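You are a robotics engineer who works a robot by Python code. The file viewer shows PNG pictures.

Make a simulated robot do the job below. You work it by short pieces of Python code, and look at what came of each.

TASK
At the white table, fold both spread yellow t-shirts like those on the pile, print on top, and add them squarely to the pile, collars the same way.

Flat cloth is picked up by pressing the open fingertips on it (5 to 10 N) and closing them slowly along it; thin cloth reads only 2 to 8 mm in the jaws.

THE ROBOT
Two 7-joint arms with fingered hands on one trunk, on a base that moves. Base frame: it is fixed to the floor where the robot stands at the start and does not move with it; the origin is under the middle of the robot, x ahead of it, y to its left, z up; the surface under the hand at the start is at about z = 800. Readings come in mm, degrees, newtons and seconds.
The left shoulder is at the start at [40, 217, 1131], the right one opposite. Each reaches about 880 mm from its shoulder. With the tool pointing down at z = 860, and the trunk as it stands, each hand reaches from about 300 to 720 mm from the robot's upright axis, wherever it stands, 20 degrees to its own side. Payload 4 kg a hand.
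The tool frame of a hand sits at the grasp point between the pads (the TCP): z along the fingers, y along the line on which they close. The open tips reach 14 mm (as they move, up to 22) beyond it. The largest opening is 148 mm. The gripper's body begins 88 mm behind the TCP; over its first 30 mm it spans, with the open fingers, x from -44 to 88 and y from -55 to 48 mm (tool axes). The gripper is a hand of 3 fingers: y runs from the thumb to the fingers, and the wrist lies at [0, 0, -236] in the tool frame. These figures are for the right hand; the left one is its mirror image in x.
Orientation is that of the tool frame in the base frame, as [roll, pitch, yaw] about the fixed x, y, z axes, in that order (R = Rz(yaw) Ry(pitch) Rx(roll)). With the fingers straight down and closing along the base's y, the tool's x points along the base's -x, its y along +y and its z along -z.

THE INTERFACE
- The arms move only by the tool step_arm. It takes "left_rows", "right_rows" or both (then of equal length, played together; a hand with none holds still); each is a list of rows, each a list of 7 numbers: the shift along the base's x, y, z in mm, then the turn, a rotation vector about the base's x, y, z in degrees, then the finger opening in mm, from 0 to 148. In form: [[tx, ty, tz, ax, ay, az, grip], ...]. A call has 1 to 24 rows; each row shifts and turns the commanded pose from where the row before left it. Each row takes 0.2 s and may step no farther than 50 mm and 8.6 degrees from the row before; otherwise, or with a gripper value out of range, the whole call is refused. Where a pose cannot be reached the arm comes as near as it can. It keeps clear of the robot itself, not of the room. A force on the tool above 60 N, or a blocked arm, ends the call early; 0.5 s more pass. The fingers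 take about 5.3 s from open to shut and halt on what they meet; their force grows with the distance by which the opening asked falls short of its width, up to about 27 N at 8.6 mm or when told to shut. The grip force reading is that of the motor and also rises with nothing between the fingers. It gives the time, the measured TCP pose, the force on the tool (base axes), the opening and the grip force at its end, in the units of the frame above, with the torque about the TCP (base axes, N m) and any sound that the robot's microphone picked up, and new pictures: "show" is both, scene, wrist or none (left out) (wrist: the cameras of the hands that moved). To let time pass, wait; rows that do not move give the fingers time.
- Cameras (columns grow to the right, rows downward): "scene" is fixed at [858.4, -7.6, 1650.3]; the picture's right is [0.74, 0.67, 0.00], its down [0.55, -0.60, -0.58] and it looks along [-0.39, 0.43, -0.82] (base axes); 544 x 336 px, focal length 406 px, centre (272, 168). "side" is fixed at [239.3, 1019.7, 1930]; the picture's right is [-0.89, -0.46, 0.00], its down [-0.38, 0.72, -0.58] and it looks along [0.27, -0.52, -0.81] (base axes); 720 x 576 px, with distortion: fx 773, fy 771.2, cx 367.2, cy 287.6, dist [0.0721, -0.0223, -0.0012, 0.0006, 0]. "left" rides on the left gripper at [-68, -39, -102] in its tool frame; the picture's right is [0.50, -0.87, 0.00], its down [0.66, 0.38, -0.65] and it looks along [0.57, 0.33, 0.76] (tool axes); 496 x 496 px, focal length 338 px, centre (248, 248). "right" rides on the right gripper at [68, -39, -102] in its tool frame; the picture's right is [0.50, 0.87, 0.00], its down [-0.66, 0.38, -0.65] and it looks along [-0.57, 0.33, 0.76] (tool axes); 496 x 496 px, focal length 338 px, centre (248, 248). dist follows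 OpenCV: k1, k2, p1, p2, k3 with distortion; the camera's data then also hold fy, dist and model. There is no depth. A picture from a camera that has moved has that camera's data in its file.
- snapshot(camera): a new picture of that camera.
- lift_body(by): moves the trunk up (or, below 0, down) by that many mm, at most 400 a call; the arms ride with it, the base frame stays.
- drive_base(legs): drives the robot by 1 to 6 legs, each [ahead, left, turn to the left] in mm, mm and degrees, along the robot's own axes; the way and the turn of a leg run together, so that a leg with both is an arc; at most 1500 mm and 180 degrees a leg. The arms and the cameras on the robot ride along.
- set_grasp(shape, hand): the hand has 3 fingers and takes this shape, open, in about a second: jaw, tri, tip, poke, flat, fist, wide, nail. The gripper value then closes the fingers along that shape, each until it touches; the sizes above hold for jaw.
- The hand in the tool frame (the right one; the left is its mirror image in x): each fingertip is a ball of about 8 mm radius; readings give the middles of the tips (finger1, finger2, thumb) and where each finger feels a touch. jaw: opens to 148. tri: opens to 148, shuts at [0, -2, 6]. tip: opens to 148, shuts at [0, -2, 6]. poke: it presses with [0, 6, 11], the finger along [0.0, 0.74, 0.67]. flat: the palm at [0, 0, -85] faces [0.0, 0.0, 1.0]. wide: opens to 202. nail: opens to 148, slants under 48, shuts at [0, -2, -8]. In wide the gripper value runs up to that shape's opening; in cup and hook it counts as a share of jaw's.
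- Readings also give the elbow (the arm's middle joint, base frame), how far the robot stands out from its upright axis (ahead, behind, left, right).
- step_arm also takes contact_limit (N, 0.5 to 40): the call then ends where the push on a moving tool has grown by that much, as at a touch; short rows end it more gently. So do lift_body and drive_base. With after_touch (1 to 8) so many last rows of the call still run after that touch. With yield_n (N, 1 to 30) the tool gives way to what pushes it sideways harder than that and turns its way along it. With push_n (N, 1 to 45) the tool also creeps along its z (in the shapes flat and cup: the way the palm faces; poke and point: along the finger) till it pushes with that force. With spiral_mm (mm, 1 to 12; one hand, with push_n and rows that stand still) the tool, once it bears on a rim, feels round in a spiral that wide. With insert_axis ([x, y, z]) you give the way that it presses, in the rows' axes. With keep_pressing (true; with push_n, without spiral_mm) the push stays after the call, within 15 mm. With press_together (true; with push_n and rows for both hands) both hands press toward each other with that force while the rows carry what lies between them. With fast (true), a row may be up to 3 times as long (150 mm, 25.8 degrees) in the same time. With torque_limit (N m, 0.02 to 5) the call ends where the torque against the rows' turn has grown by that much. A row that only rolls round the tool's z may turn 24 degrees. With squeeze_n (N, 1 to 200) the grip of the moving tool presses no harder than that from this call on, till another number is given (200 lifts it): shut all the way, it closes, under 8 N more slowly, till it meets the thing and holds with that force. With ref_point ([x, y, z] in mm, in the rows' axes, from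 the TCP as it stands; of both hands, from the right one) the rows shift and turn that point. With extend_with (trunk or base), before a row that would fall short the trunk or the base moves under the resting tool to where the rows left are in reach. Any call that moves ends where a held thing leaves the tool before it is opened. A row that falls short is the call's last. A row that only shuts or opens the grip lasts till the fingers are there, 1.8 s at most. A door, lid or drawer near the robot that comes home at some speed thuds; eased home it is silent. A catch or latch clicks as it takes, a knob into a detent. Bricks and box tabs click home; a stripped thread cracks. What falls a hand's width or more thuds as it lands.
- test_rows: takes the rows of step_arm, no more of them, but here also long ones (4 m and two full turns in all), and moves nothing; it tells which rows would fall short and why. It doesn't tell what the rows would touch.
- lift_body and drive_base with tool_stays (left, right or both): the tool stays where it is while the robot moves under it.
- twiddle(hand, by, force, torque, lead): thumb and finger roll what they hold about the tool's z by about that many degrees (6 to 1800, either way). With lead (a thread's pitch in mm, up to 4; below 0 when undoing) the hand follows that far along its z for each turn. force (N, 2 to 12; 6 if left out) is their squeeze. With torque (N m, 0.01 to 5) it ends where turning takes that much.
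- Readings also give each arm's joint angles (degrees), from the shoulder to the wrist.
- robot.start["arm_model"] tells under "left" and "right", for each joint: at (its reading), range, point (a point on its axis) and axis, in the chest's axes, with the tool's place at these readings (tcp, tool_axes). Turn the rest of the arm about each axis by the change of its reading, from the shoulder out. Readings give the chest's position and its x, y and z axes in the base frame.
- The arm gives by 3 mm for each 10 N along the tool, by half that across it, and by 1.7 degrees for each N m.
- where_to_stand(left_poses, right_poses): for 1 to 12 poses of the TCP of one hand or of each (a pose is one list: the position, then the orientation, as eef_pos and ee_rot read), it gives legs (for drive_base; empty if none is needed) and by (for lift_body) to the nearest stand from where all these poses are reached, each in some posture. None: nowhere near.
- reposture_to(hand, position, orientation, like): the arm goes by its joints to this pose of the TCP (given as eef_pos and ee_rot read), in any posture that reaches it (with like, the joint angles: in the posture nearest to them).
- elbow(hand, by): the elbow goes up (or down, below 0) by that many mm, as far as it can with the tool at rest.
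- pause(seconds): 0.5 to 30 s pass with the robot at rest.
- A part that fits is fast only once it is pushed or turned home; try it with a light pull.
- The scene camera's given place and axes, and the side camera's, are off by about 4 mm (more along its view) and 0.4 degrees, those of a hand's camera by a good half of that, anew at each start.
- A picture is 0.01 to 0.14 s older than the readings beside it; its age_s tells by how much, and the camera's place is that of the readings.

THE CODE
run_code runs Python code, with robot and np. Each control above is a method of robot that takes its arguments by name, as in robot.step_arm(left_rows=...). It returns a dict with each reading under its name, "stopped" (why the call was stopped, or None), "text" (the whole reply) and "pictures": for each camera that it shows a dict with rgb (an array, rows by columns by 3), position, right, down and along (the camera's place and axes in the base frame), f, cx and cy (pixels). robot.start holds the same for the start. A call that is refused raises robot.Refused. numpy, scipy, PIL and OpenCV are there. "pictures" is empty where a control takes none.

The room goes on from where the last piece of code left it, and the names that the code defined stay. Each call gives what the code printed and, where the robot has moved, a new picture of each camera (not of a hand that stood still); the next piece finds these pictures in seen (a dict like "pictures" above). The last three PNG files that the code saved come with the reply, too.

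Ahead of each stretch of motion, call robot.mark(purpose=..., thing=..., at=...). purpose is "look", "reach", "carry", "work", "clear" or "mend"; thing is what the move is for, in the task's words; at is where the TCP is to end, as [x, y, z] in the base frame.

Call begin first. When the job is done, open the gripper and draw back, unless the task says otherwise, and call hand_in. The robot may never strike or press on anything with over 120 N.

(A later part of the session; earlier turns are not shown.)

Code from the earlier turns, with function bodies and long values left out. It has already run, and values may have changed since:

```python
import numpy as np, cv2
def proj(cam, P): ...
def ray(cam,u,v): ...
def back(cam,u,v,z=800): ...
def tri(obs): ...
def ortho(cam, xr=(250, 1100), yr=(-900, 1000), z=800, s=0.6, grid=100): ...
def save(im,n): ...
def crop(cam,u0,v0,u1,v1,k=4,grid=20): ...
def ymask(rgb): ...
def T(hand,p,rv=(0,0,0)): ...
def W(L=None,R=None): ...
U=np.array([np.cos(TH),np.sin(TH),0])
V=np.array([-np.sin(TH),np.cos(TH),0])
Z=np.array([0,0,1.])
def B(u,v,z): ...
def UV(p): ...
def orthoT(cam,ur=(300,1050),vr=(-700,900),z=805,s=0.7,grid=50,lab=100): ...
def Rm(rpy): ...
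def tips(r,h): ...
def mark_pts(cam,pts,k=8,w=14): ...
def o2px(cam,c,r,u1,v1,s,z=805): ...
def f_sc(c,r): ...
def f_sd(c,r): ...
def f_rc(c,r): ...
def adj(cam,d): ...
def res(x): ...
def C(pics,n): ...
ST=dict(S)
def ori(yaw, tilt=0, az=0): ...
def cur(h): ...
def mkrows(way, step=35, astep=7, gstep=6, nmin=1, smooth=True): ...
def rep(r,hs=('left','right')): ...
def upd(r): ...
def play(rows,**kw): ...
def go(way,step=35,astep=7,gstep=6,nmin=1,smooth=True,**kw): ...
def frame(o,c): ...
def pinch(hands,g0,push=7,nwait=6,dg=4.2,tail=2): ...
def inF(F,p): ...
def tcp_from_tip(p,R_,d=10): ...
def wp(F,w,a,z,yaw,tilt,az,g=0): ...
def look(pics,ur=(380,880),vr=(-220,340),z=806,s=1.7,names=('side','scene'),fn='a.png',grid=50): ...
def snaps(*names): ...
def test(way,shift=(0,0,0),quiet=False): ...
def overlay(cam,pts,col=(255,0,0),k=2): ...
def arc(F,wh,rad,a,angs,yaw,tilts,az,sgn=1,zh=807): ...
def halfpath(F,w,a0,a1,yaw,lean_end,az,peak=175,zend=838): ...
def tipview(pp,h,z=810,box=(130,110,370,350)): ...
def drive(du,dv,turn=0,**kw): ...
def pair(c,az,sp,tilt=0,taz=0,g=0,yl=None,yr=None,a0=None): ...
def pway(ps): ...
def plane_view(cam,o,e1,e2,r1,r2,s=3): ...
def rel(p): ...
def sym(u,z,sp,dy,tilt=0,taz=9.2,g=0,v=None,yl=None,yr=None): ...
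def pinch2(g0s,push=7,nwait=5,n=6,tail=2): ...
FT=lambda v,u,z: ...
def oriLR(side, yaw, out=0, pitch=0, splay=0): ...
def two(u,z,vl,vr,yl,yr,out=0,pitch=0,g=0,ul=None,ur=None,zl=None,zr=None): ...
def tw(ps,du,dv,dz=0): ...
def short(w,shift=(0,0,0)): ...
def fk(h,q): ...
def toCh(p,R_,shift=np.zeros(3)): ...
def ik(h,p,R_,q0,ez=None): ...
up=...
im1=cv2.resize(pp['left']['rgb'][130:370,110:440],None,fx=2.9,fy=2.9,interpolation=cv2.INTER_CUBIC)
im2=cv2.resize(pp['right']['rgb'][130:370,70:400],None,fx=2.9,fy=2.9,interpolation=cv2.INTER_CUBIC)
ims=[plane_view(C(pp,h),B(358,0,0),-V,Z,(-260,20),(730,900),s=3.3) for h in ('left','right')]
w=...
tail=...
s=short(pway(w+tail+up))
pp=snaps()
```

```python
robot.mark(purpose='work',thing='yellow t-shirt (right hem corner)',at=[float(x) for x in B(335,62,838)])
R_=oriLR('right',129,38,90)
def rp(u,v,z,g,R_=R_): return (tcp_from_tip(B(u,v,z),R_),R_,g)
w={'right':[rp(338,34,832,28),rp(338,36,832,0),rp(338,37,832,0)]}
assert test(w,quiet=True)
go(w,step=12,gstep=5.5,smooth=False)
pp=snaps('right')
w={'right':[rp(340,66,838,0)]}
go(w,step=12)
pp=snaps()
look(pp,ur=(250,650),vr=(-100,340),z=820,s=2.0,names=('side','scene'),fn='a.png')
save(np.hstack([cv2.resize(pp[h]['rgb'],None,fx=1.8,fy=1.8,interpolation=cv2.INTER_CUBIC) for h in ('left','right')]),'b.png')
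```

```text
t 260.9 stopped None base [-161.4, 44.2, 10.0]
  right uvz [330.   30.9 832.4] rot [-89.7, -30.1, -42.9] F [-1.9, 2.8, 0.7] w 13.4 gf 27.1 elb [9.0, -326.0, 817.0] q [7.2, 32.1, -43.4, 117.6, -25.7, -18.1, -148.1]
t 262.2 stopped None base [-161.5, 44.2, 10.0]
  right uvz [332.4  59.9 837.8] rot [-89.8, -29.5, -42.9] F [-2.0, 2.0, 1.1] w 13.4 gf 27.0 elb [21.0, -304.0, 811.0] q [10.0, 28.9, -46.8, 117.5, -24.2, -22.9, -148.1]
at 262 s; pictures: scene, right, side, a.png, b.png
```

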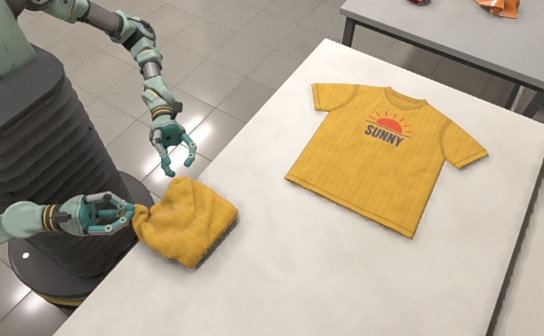

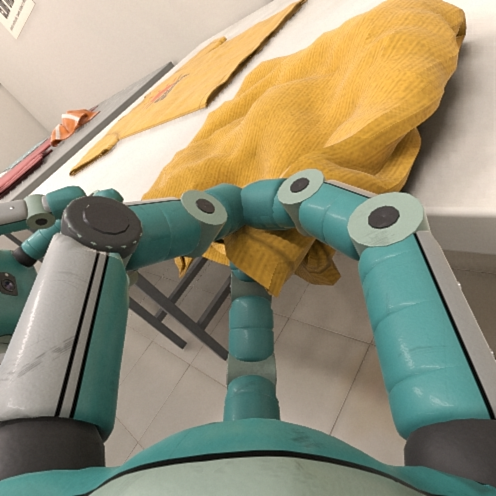

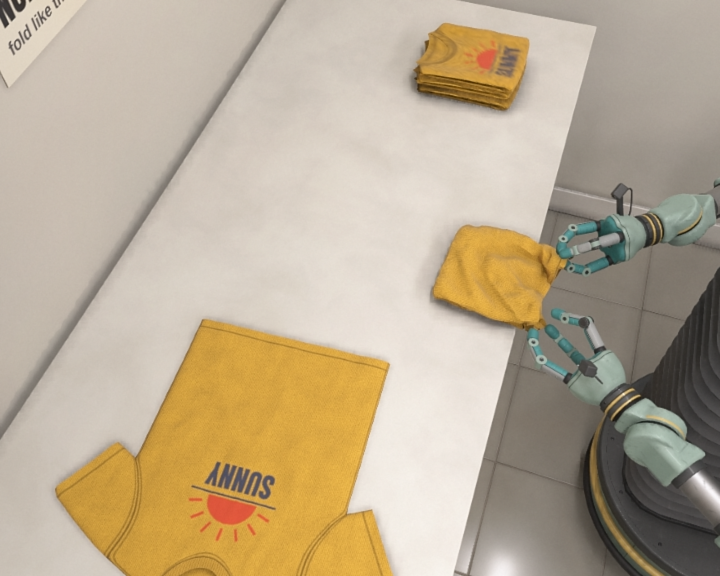

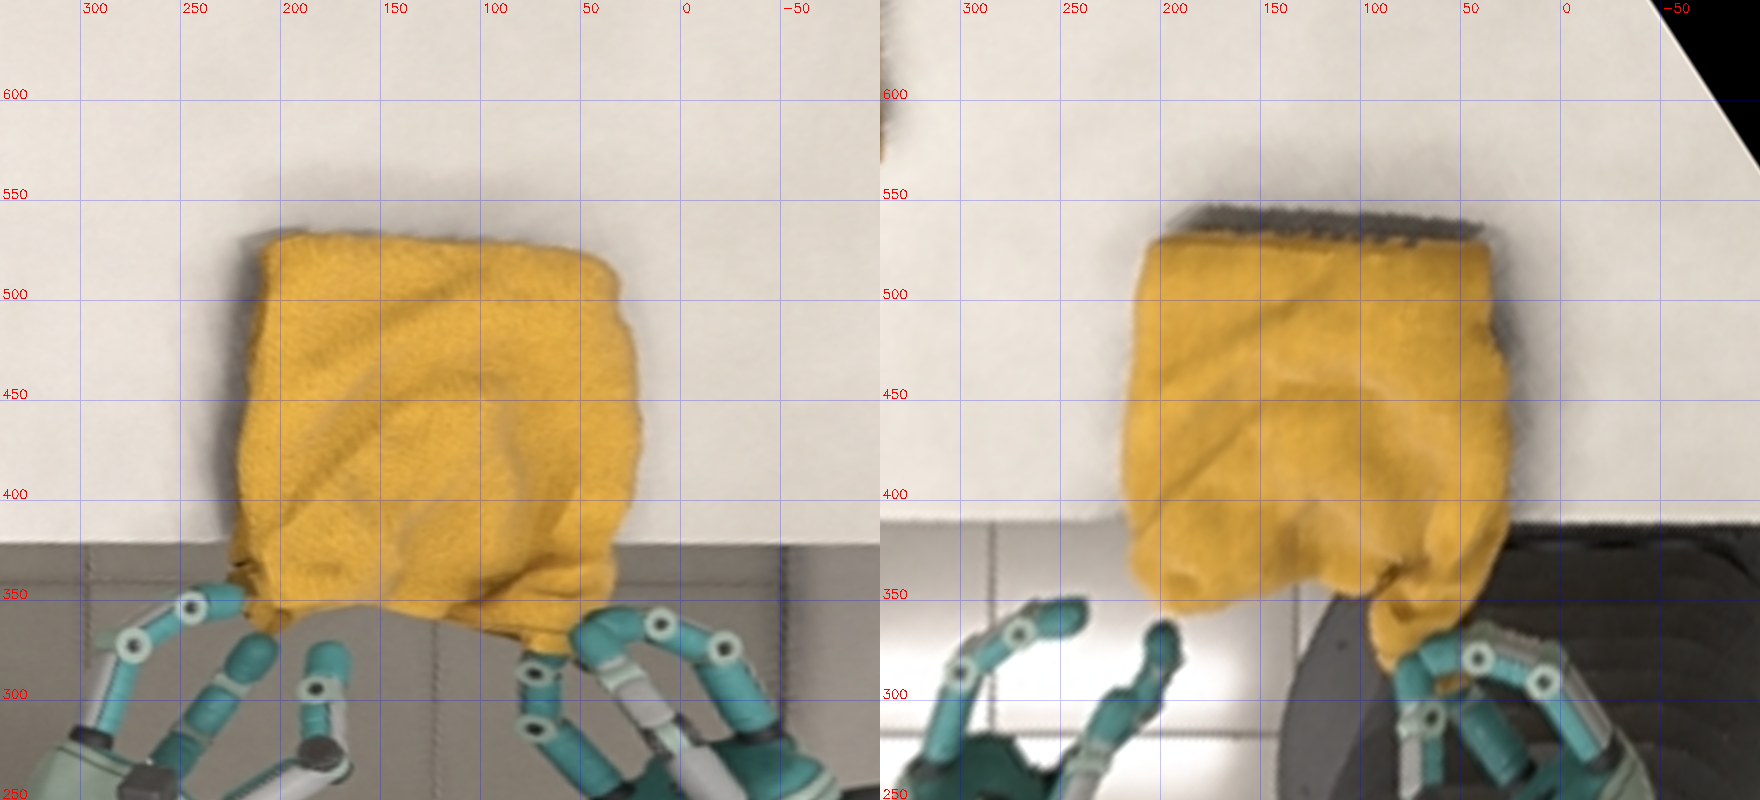

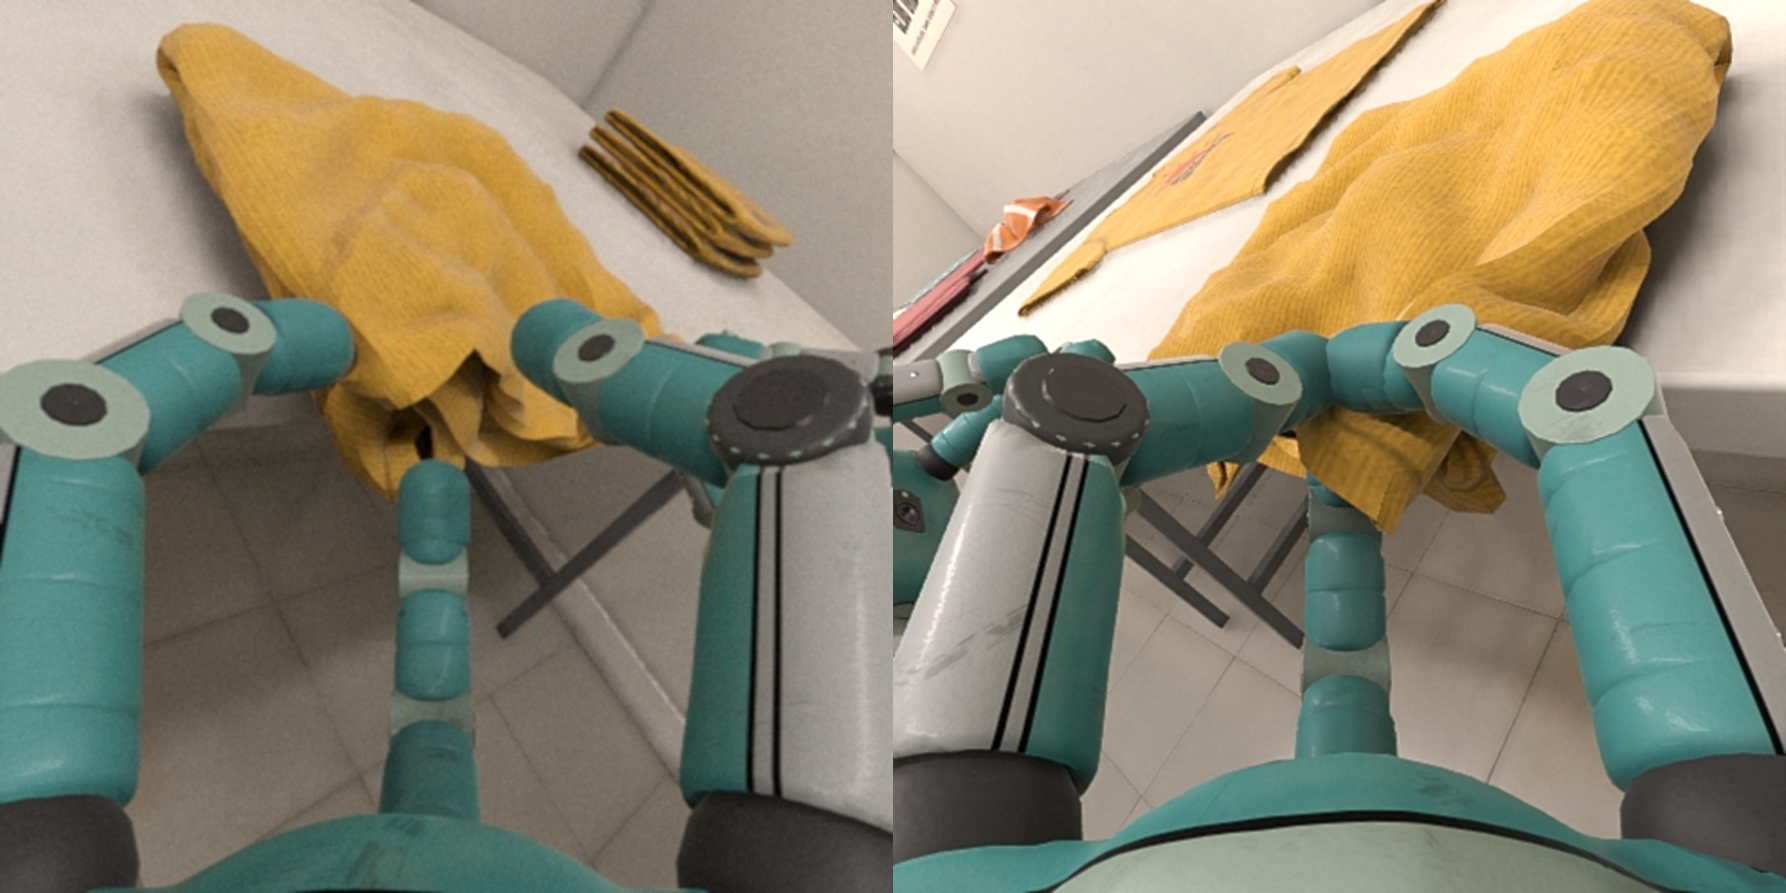

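```python
robot.mark(purpose='reach',thing='yellow t-shirt (open end of the packet)',at=[float(x) for x in B(300,205,818)])
def hp(side,u,v,z,yaw,g,out=35,pitch=90):
    R_=oriLR(side,yaw,out,pitch); return (tcp_from_tip(B(u,v,z),R_),R_,g)
w={'left':[hp('left',325,212,836,69,50,38),hp('left',306,212,832,80,60,37),hp('left',300,210,822,120,78),hp('left',308,208,818,159,92)],
   'right':[hp('right',340,68,836,129,34,38),hp('right',308,62,832,122,55,37),hp('right',296,44,822,80,78),hp('right',300,30,818,39,92)]}
tail=[two(362,820,176,60,159,39,35,90,92),two(366,826,176,60,159,39,35,90,0),two(336,826,176,60,159,39,35,90,0),two(362,820,190,55,159,39,35,90,60)]
ww={h:w[h]+pway(tail+up)[h] for h in w}
s=short(ww); print(s); assert 'short' not in s
go(w,step=20,astep=8,gstep=6)
pp=snaps()
look(pp,ur=(250,650),vr=(-100,340),z=815,s=2.0,names=('side','scene'),fn='a.png')
save(np.hstack([cv2.resize(pp[h]['rgb'],None,fx=1.8,fy=1.8,interpolation=cv2.INTER_CUBIC) for h in ('left','right')]),'b.png')
```

```text
every row is in reach
t 266.8 stopped None base [-161.4, 44.2, 10.0]
  left uvz [299.6 212.8 818.7] rot [-89.7, -59.8, -116.2] F [1.1, 2.2, 0.2] w 91.6 gf 0.1 elb [-221.0, 433.0, 814.0] q [-10.8, 30.7, -17.1, 118.5, -105.9, 12.0, 5.4]
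  right uvz [291.6  23.6 818.1] rot [-90.9, 59.8, -46.2] F [-1.5, 2.7, 0.7] w 91.8 gf 0.2 elb [-80.0, -294.0, 790.0] q [-7.7, 23.1, -29.4, 121.4, 7.9, -14.9, -104.7]
at 267 s; pictures: scene, right, left, side, a.png, b.png
```

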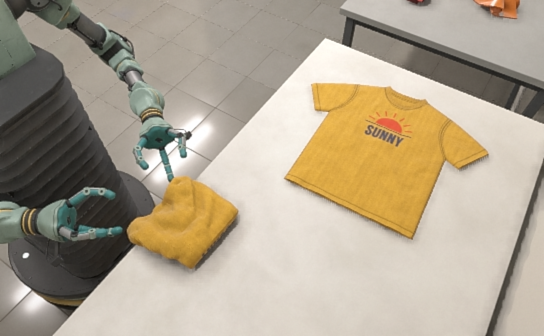

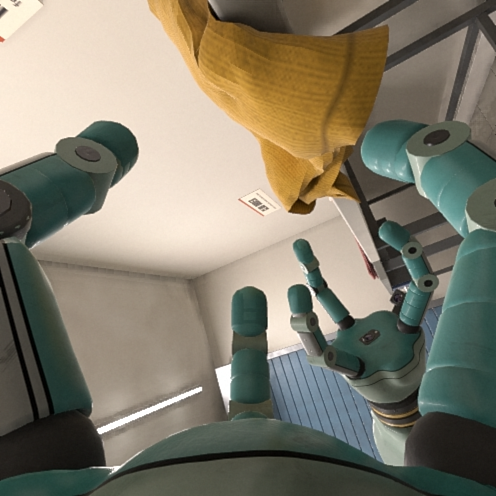

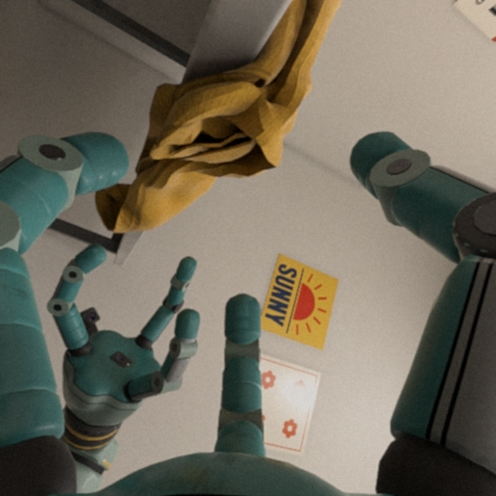

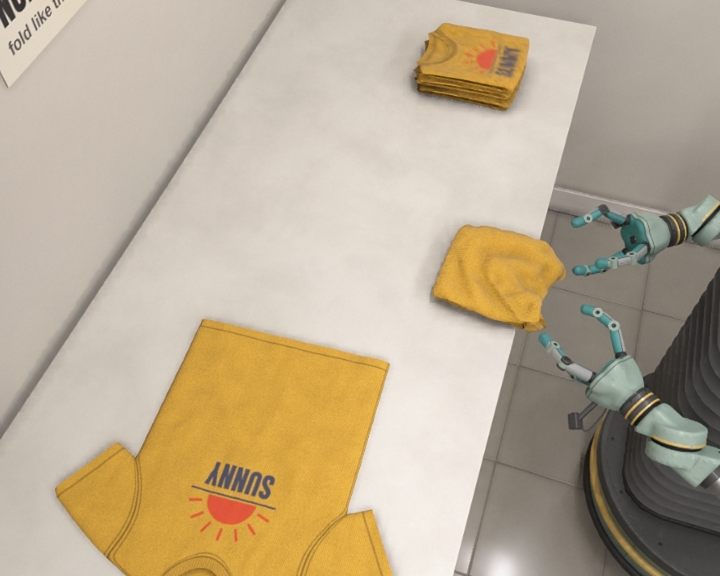

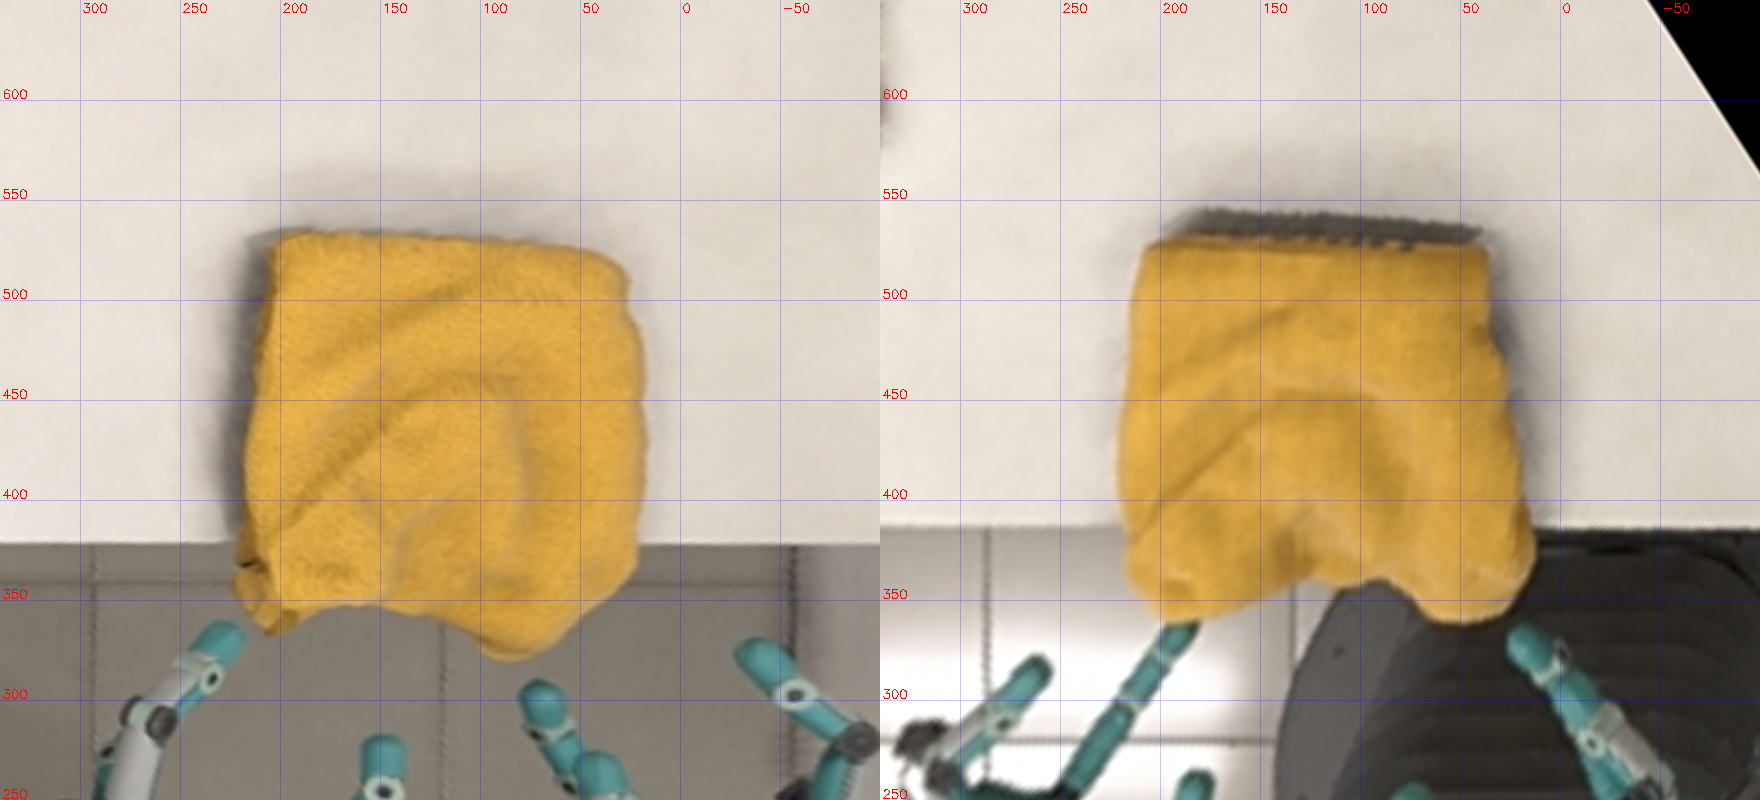

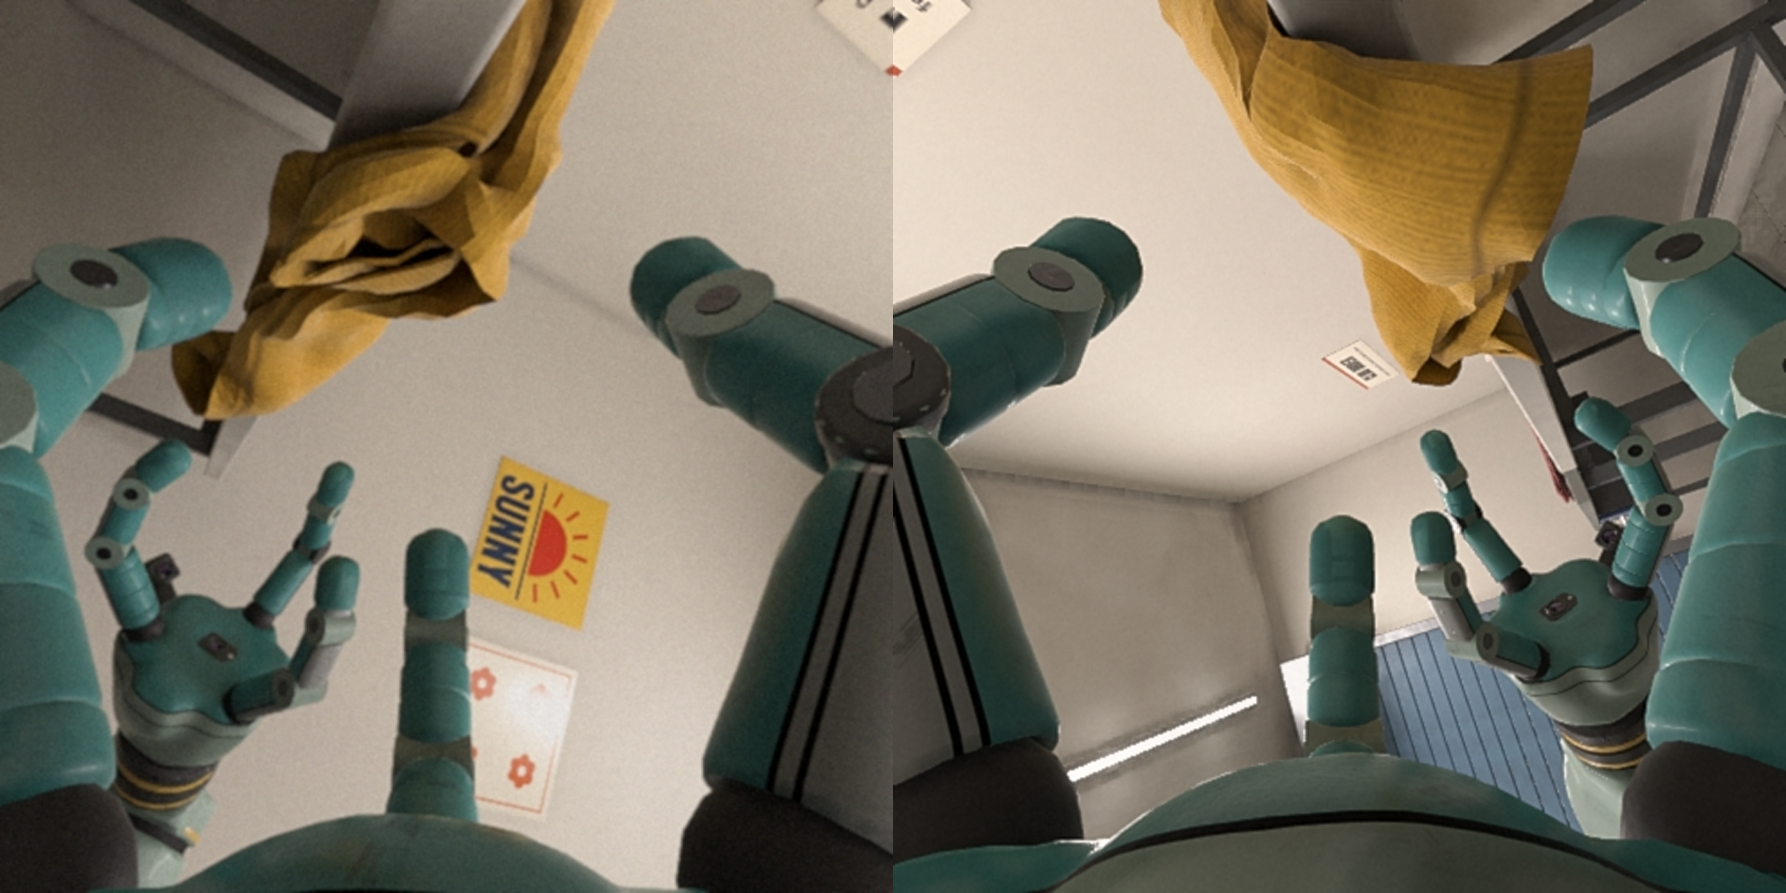

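```python
for h in ('left','right'): print(h,UV(pp[h]['position']).round(0),[UV(t).round(0) for t in tips(ST,h)])
def upright(cam,target,f=900,W_=900,H=700):
    o=np.array(cam['position']); d=np.array(target)-o; d/=np.linalg.norm(d); r=np.cross(d,Z); r/=np.linalg.norm(r); dn=np.cross(d,r)
    X,Y=np.meshgrid((np.arange(W_)-W_/2)/f,(np.arange(H)-H/2)/f)
    Pw=o+100*(d+X[...,None]*r+Y[...,None]*dn); uv,zz=proj(cam,Pw); uv[zz<=0]=-10
    im=cv2.remap(np.ascontiguousarray(cam['rgb']),(uv[...,0]-.5).astype(np.float32),(uv[...,1]-.5).astype(np.float32),cv2.INTER_CUBIC)
    vc={'rgb':im,'position':o,'right':r,'down':dn,'along':d,'f':f,'cx':W_/2,'cy':H/2}
    return vc
vL=upright(C(pp,'left'),B(345,150,800)); vR=upright(C(pp,'right'),B(345,80,800))
def mark3(vc,pts,col=(255,0,0)):
    im=vc['rgb'].copy()
    for p in pts:
        uv,_=proj(vc,B(*p)); cv2.circle(im,(int(uv[0]),int(uv[1])),3,col,-1); cv2.putText(im,'%d'%p[1],(int(uv[0])+4,int(uv[1])),0,.4,col,1)
    return im
edge=[(378,v,800) for v in range(-25,275,25)]
save(np.hstack([mark3(vL,edge),mark3(vR,edge)]),'a.png')
```

```text
left [256. 327. 780.] [array([305., 208., 766.]), array([278., 171., 846.]), array([331., 248., 846.])]
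right [248. -91. 780.] [array([296.,  26., 763.]), array([269.,  65., 845.]), array([324., -11., 845.])]
at 267 s; pictures: a.png
```

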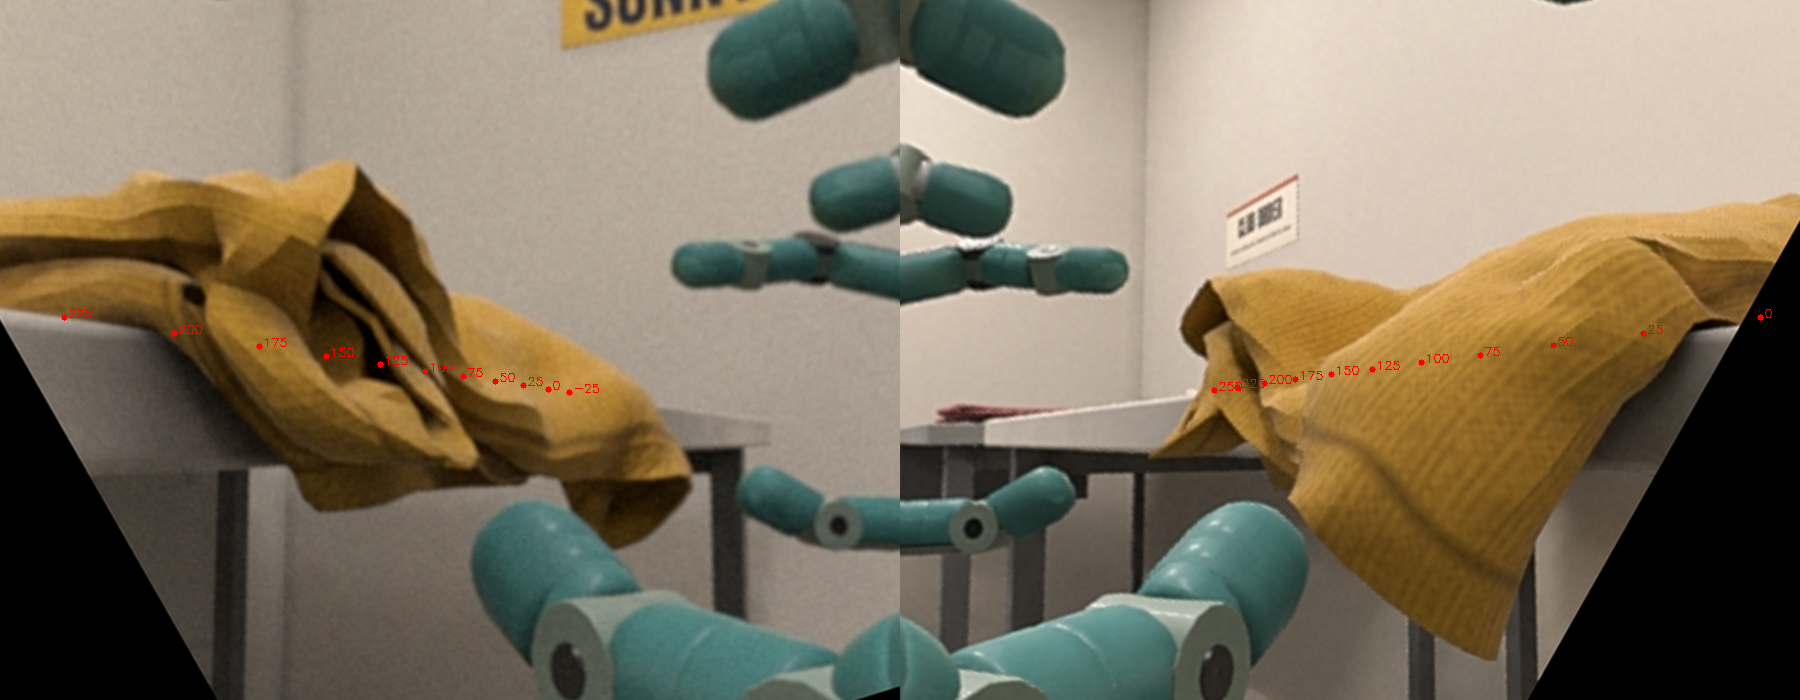

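```python
def tr2(a,b): 
    X,e=tri([(vL,*a),(vR,*b)]); print(a,b,UV(X).round(0),np.round(e,1))
tr2((615,548),(597,660)); tr2((692,483),(390,497)); tr2((355,163),(312,281)); tr2((477,468),(250,456)); tr2((320,510),(400,470))
for name,vc,px in (('L collar',vL,(320,510)),('L low2',vL,(385,505))):
    for u in (350,360,370):
        d=ray(vc,*px); t=(u-UV(vc['position'])[0])/(d@U); print(name,UV(vc['position']+t*d).round(0))
save(np.hstack([cv2.resize(pp['side']['rgb'][200:350,420:600],None,fx=5,fy=5,interpolation=cv2.INTER_CUBIC),cv2.resize(pp['scene']['rgb'][160:285,115:250],None,fx=6,fy=6,interpolation=cv2.INTER_CUBIC)]),'c.png')
```

```text
(615, 548) (597, 660) [344.  28. 744.] [0.7 0.7]
(692, 483) (390, 497) [314.  48. 769.] [1.3 1.3]
(355, 163) (312, 281) [350. 182. 833.] [1.1 1.1]
(477, 468) (250, 456) [328. 172. 775.] [0.1 0.1]
(320, 510) (400, 470) [372. 160. 768.] [2.9 2.9]
L collar [350. 192. 768.]
L collar [360. 177. 766.]
L collar [370. 163. 765.]
L low2 [350. 169. 767.]
L low2 [360. 152. 766.]
L low2 [370. 136. 764.]
at 267 s; pictures: c.png
```

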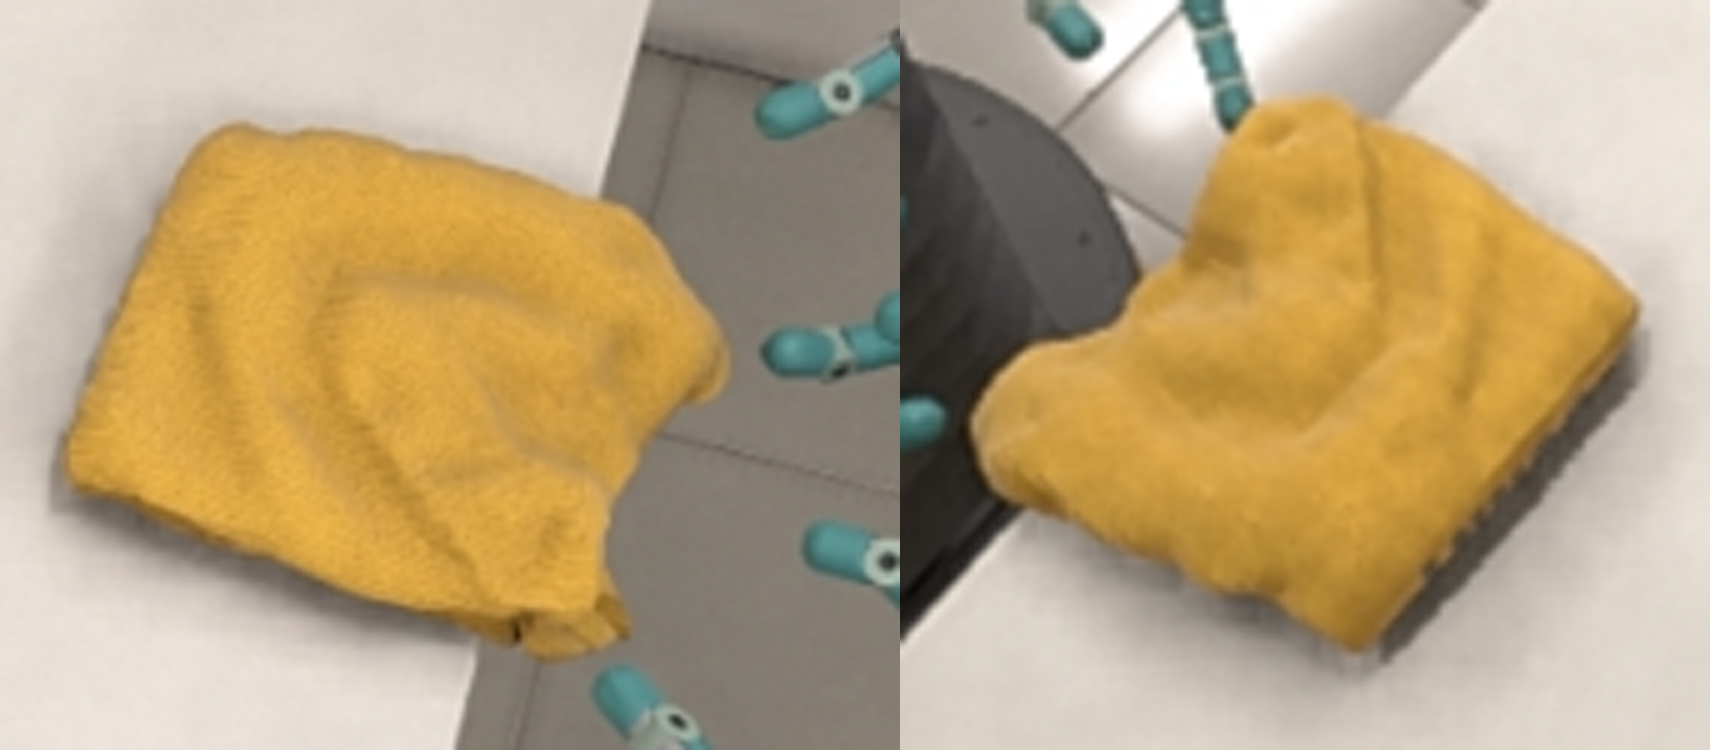

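```python
cs=C(pp,'side')
print((proj(cs,B(328,172,775))[0]-[420,200])*5)
im=cv2.resize(vL['rgb'][130:560,100:620],None,fx=2,fy=2,interpolation=cv2.INTER_CUBIC)
for name,px,col in (('a',(560,658),(255,0,0)),('b',(515,640),(0,160,0)),('c',(600,648),(0,0,255)),('d',(470,632),(255,0,255))):
    q=np.array(px)/5+[420,200]
    for z in range(760,830,10):
        P_=back(cs,*q,z); uv,_=proj(vL,P_); x,y=int((uv[0]-100)*2),int((uv[1]-130)*2)
        cv2.circle(im,(x,y),3,col,-1); cv2.putText(im,'%d,%d,%d'%tuple(UV(P_)),(x+4,y),0,.4,col,1)
save(im,'a.png')
```

```text
[636.36526999 623.91267725]
at 267 s; pictures: a.png
```

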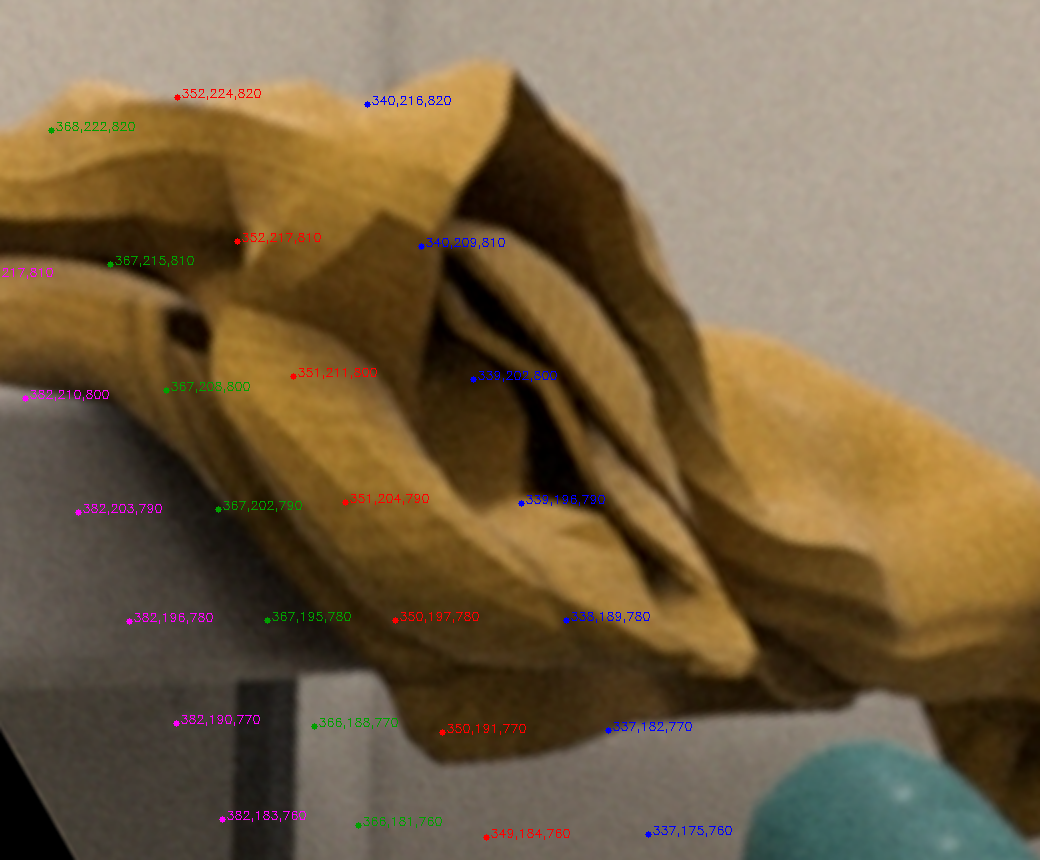

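```python
print(ST['left_fingertips'],ST['right_fingertips'])
pp0=pp; vL0,vR0=vL,vR
def lowp(side,u,v,z,g,out=35,pitch=90,R_c=None):
    # pose that puts the LOWER fingertip's centre at (u,v,z)
    R_=oriLR(side,159 if side=='left' else 39,out,pitch); rad=(7+0.5*g) if R_c is None else R_c
    t=np.array([0.866*rad*(-1 if side=='left' else 1),0.5*rad,7.0])
    f=np.array(ST[side+'_fingertips']); k=np.argmin([R_.apply(x)[2] for x in f]); t[0]=abs(t[0])*np.sign(f[k][0])
    return (B(u,v,z)-R_.apply(t),R_,g)
w={'left':[lowp('left',338,186,750,104)],'right':[lowp('right',328,56,744,104)]}
assert test(w)
go(w,step=20)
pp=snaps()
for h in ('left','right'): print(h,UV(pp[h]['position']).round(0),[UV(t).round(0) for t in tips(ST,h)])
vL=upright(C(pp,'left'),B(350,150,790),f=700); vR=upright(C(pp,'right'),B(350,80,790),f=700)
edge=[(378,v,z) for v in range(-25,275,25) for z in (800,774)]
save(np.hstack([mark3(vL,edge),mark3(vR,edge)]),'a.png')
```

```text
[[-45.6, 27.4, 6.7], [46.9, 26.8, 6.0], [-0.1, -53.7, 5.5]] [[47.4, 27.1, 5.9], [-47.1, 27.0, 5.5], [0.3, -54.0, 5.8]]
every row is in reach
t 268.0 stopped None base [-161.4, 44.2, 10.0]
  left uvz [332.2 189.9 808.5] rot [-90.2, -59.8, -115.2] F [0.8, 2.6, -0.1] w 102.0 gf 0.1 elb [-189.0, 403.0, 795.0] q [-5.7, 24.4, -17.8, 113.3, -112.8, 15.9, 6.8]
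  right uvz [322.4  51.9 803.2] rot [-89.7, 60.3, -45.7] F [-1.5, 1.6, 0.7] w 102.9 gf 0.1 elb [-59.0, -257.0, 779.0] q [-3.1, 17.8, -31.4, 113.6, 5.7, -12.7, -105.6]
left [287. 304. 770.] [array([337., 186., 749.]), array([308., 144., 837.]), array([367., 229., 839.])]
right [278. -62. 763.] [array([327.,  56., 743.]), array([298.,  98., 832.]), array([357.,  13., 833.])]
at 268 s; pictures: scene, right, left, side, a.png
```

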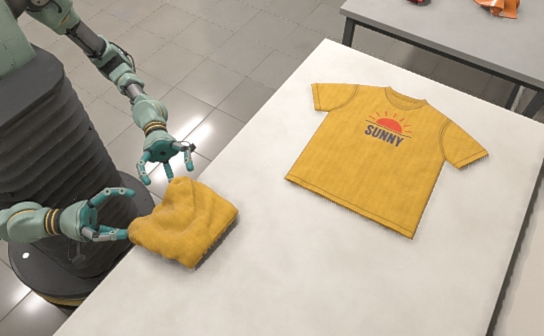

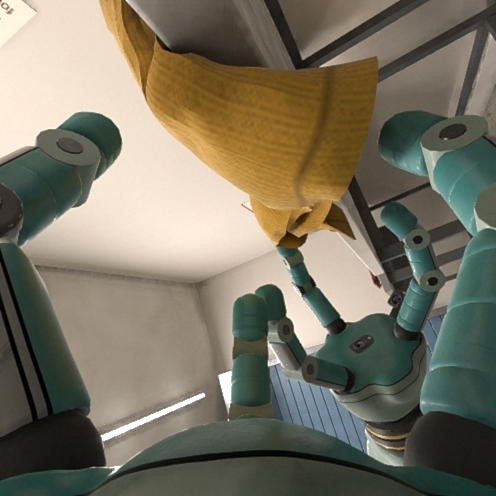

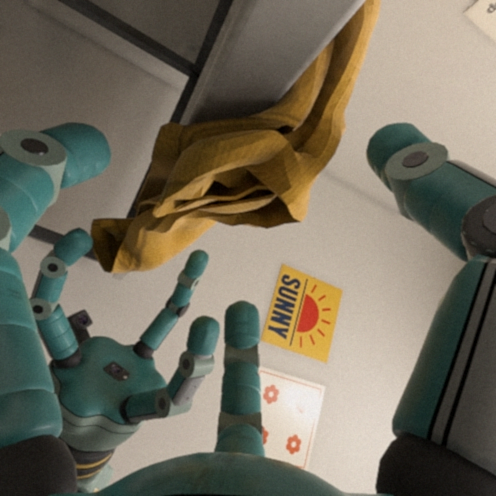

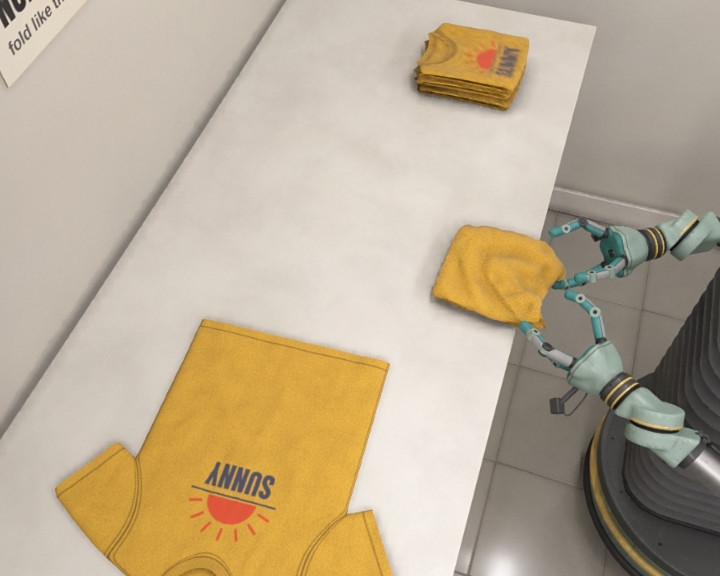

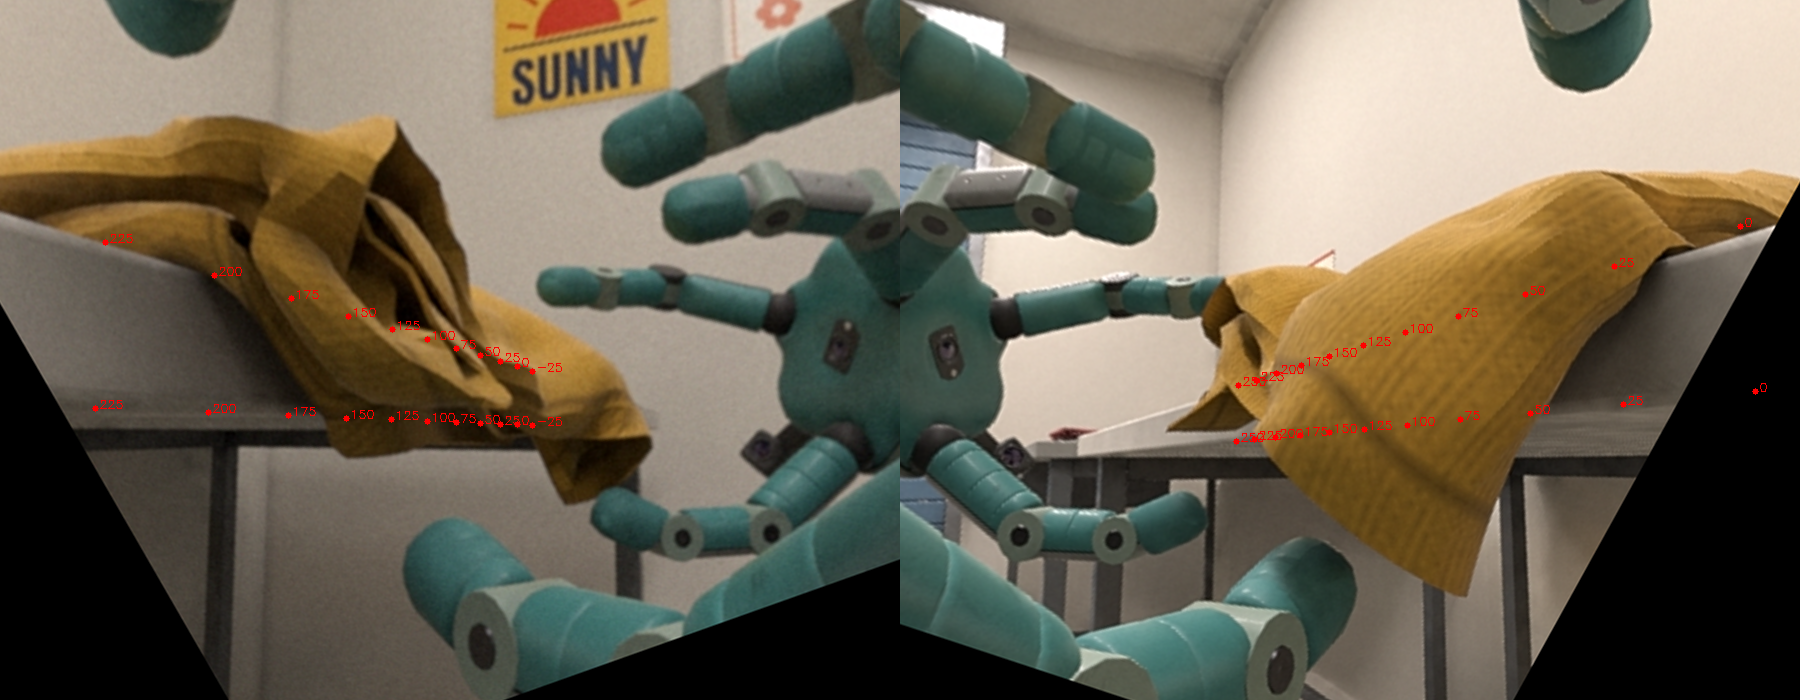

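```python
X,e=tri([(vL0,320,510),(vL,345,457)]); print(UV(X).round(0),np.round(e,1))
X,e=tri([(vL0,385,505),(vL,408,455)]); print(UV(X).round(0),np.round(e,1))
X,e=tri([(vL0,477,468),(vL,511,404)]); print(UV(X).round(0),np.round(e,1))
X,e=tri([(vR0,597,660),(vR,566,597),(vL,566,503)]); print(UV(X).round(0),np.round(e,1))
save(np.hstack([cv2.resize(vL['rgb'][100:540,150:680],None,fx=1.8,fy=1.8,interpolation=cv2.INTER_CUBIC),cv2.resize(vR['rgb'][170:610,250:800],None,fx=1.8,fy=1.8,interpolation=cv2.INTER_CUBIC)]),'a.png')
```

```text
[374. 158. 765.] [0. 0.]
[360. 152. 765.] [0.3 0.3]
[327. 175. 775.] [0.5 0.5]
[349.  34. 742.] [0.8 0.9 1.7]
at 268 s; pictures: a.png
```

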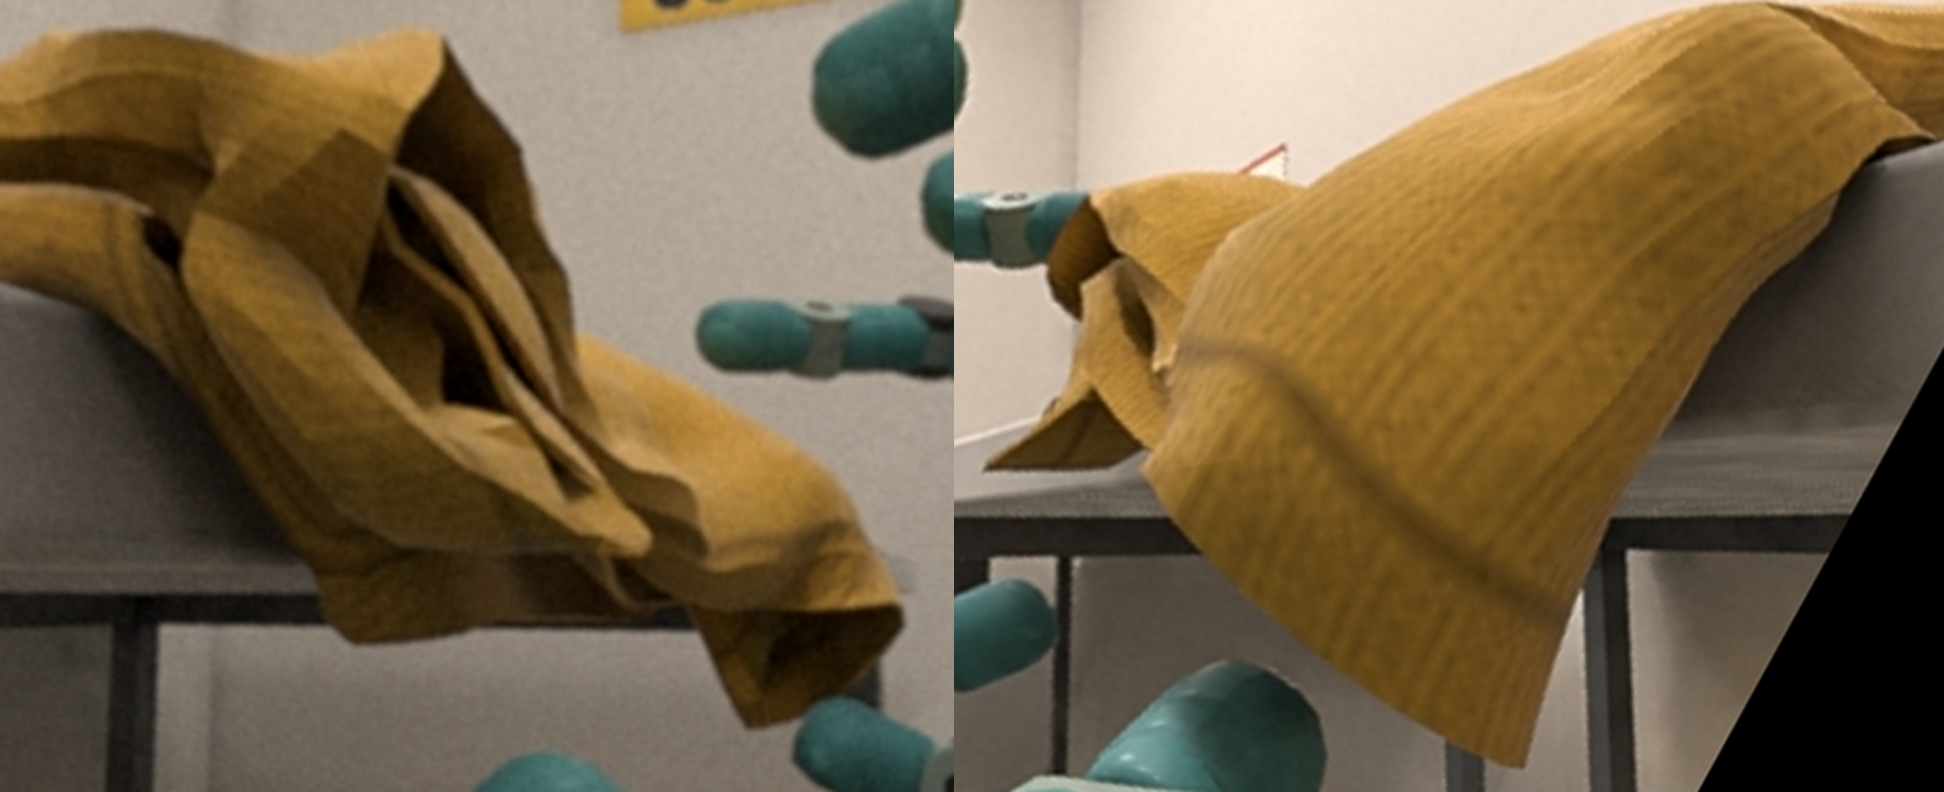

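```python
robot.mark(purpose='reach',thing='yellow t-shirt (all layers at the open end)',at=[float(x) for x in B(362,172,826)])
w={'left':[lowp('left',365,168,749,104),lowp('left',388,161,751,104),lowp('left',387,161,761,104),lowp('left',377,161,762,104),lowp('left',371,162,765,104),lowp('left',368.5,163,772,104),lowp('left',368,165,783,104)],
   'right':[lowp('right',362,54,746,104),lowp('right',388,53,750,104),lowp('right',387,53,761,104),lowp('right',377,53,762,104),lowp('right',371,53,765,104),lowp('right',368.5,54,772,104),lowp('right',368,55,783,104)]}
assert test(w)
w1={h:w[h][:3] for h in w}; w2={h:w[h][3:] for h in w}
go(w1,step=12,smooth=False,contact_limit=8)
pp=snaps('left','right')
for h in ('left','right'): print(h,[UV(t).round(0) for t in tips(ST,h)])
vL=upright(C(pp,'left'),B(365,160,790),f=600); vR=upright(C(pp,'right'),B(365,60,790),f=600)
save(np.hstack([mark3(vL,edge),mark3(vR,edge)]),'a.png')
```

```text
every row is in reach
t 271.3 stopped None base [-161.5, 44.2, 10.0]
  left uvz [381.1 165.2 819.6] rot [-90.3, -59.9, -115.8] F [1.4, 2.1, 0.1] w 102.0 gf 0.0 elb [-137.0, 377.0, 785.0] q [2.2, 18.6, -17.7, 107.8, -120.4, 22.1, 9.5]
  right uvz [381.8  48.3 819.4] rot [-89.8, 60.3, -45.8] F [-2.0, 2.9, -0.1] w 102.9 gf 0.2 elb [-1.0, -249.0, 786.0] q [6.5, 18.2, -32.1, 107.8, 12.5, -14.9, -105.7]
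left [array([386., 161., 760.]), array([356., 119., 848.]), array([416., 204., 850.])]
right [array([386.,  52., 759.]), array([357.,  94., 848.]), array([416.,   9., 849.])]
at 271 s; pictures: scene, right, left, side, a.png
```

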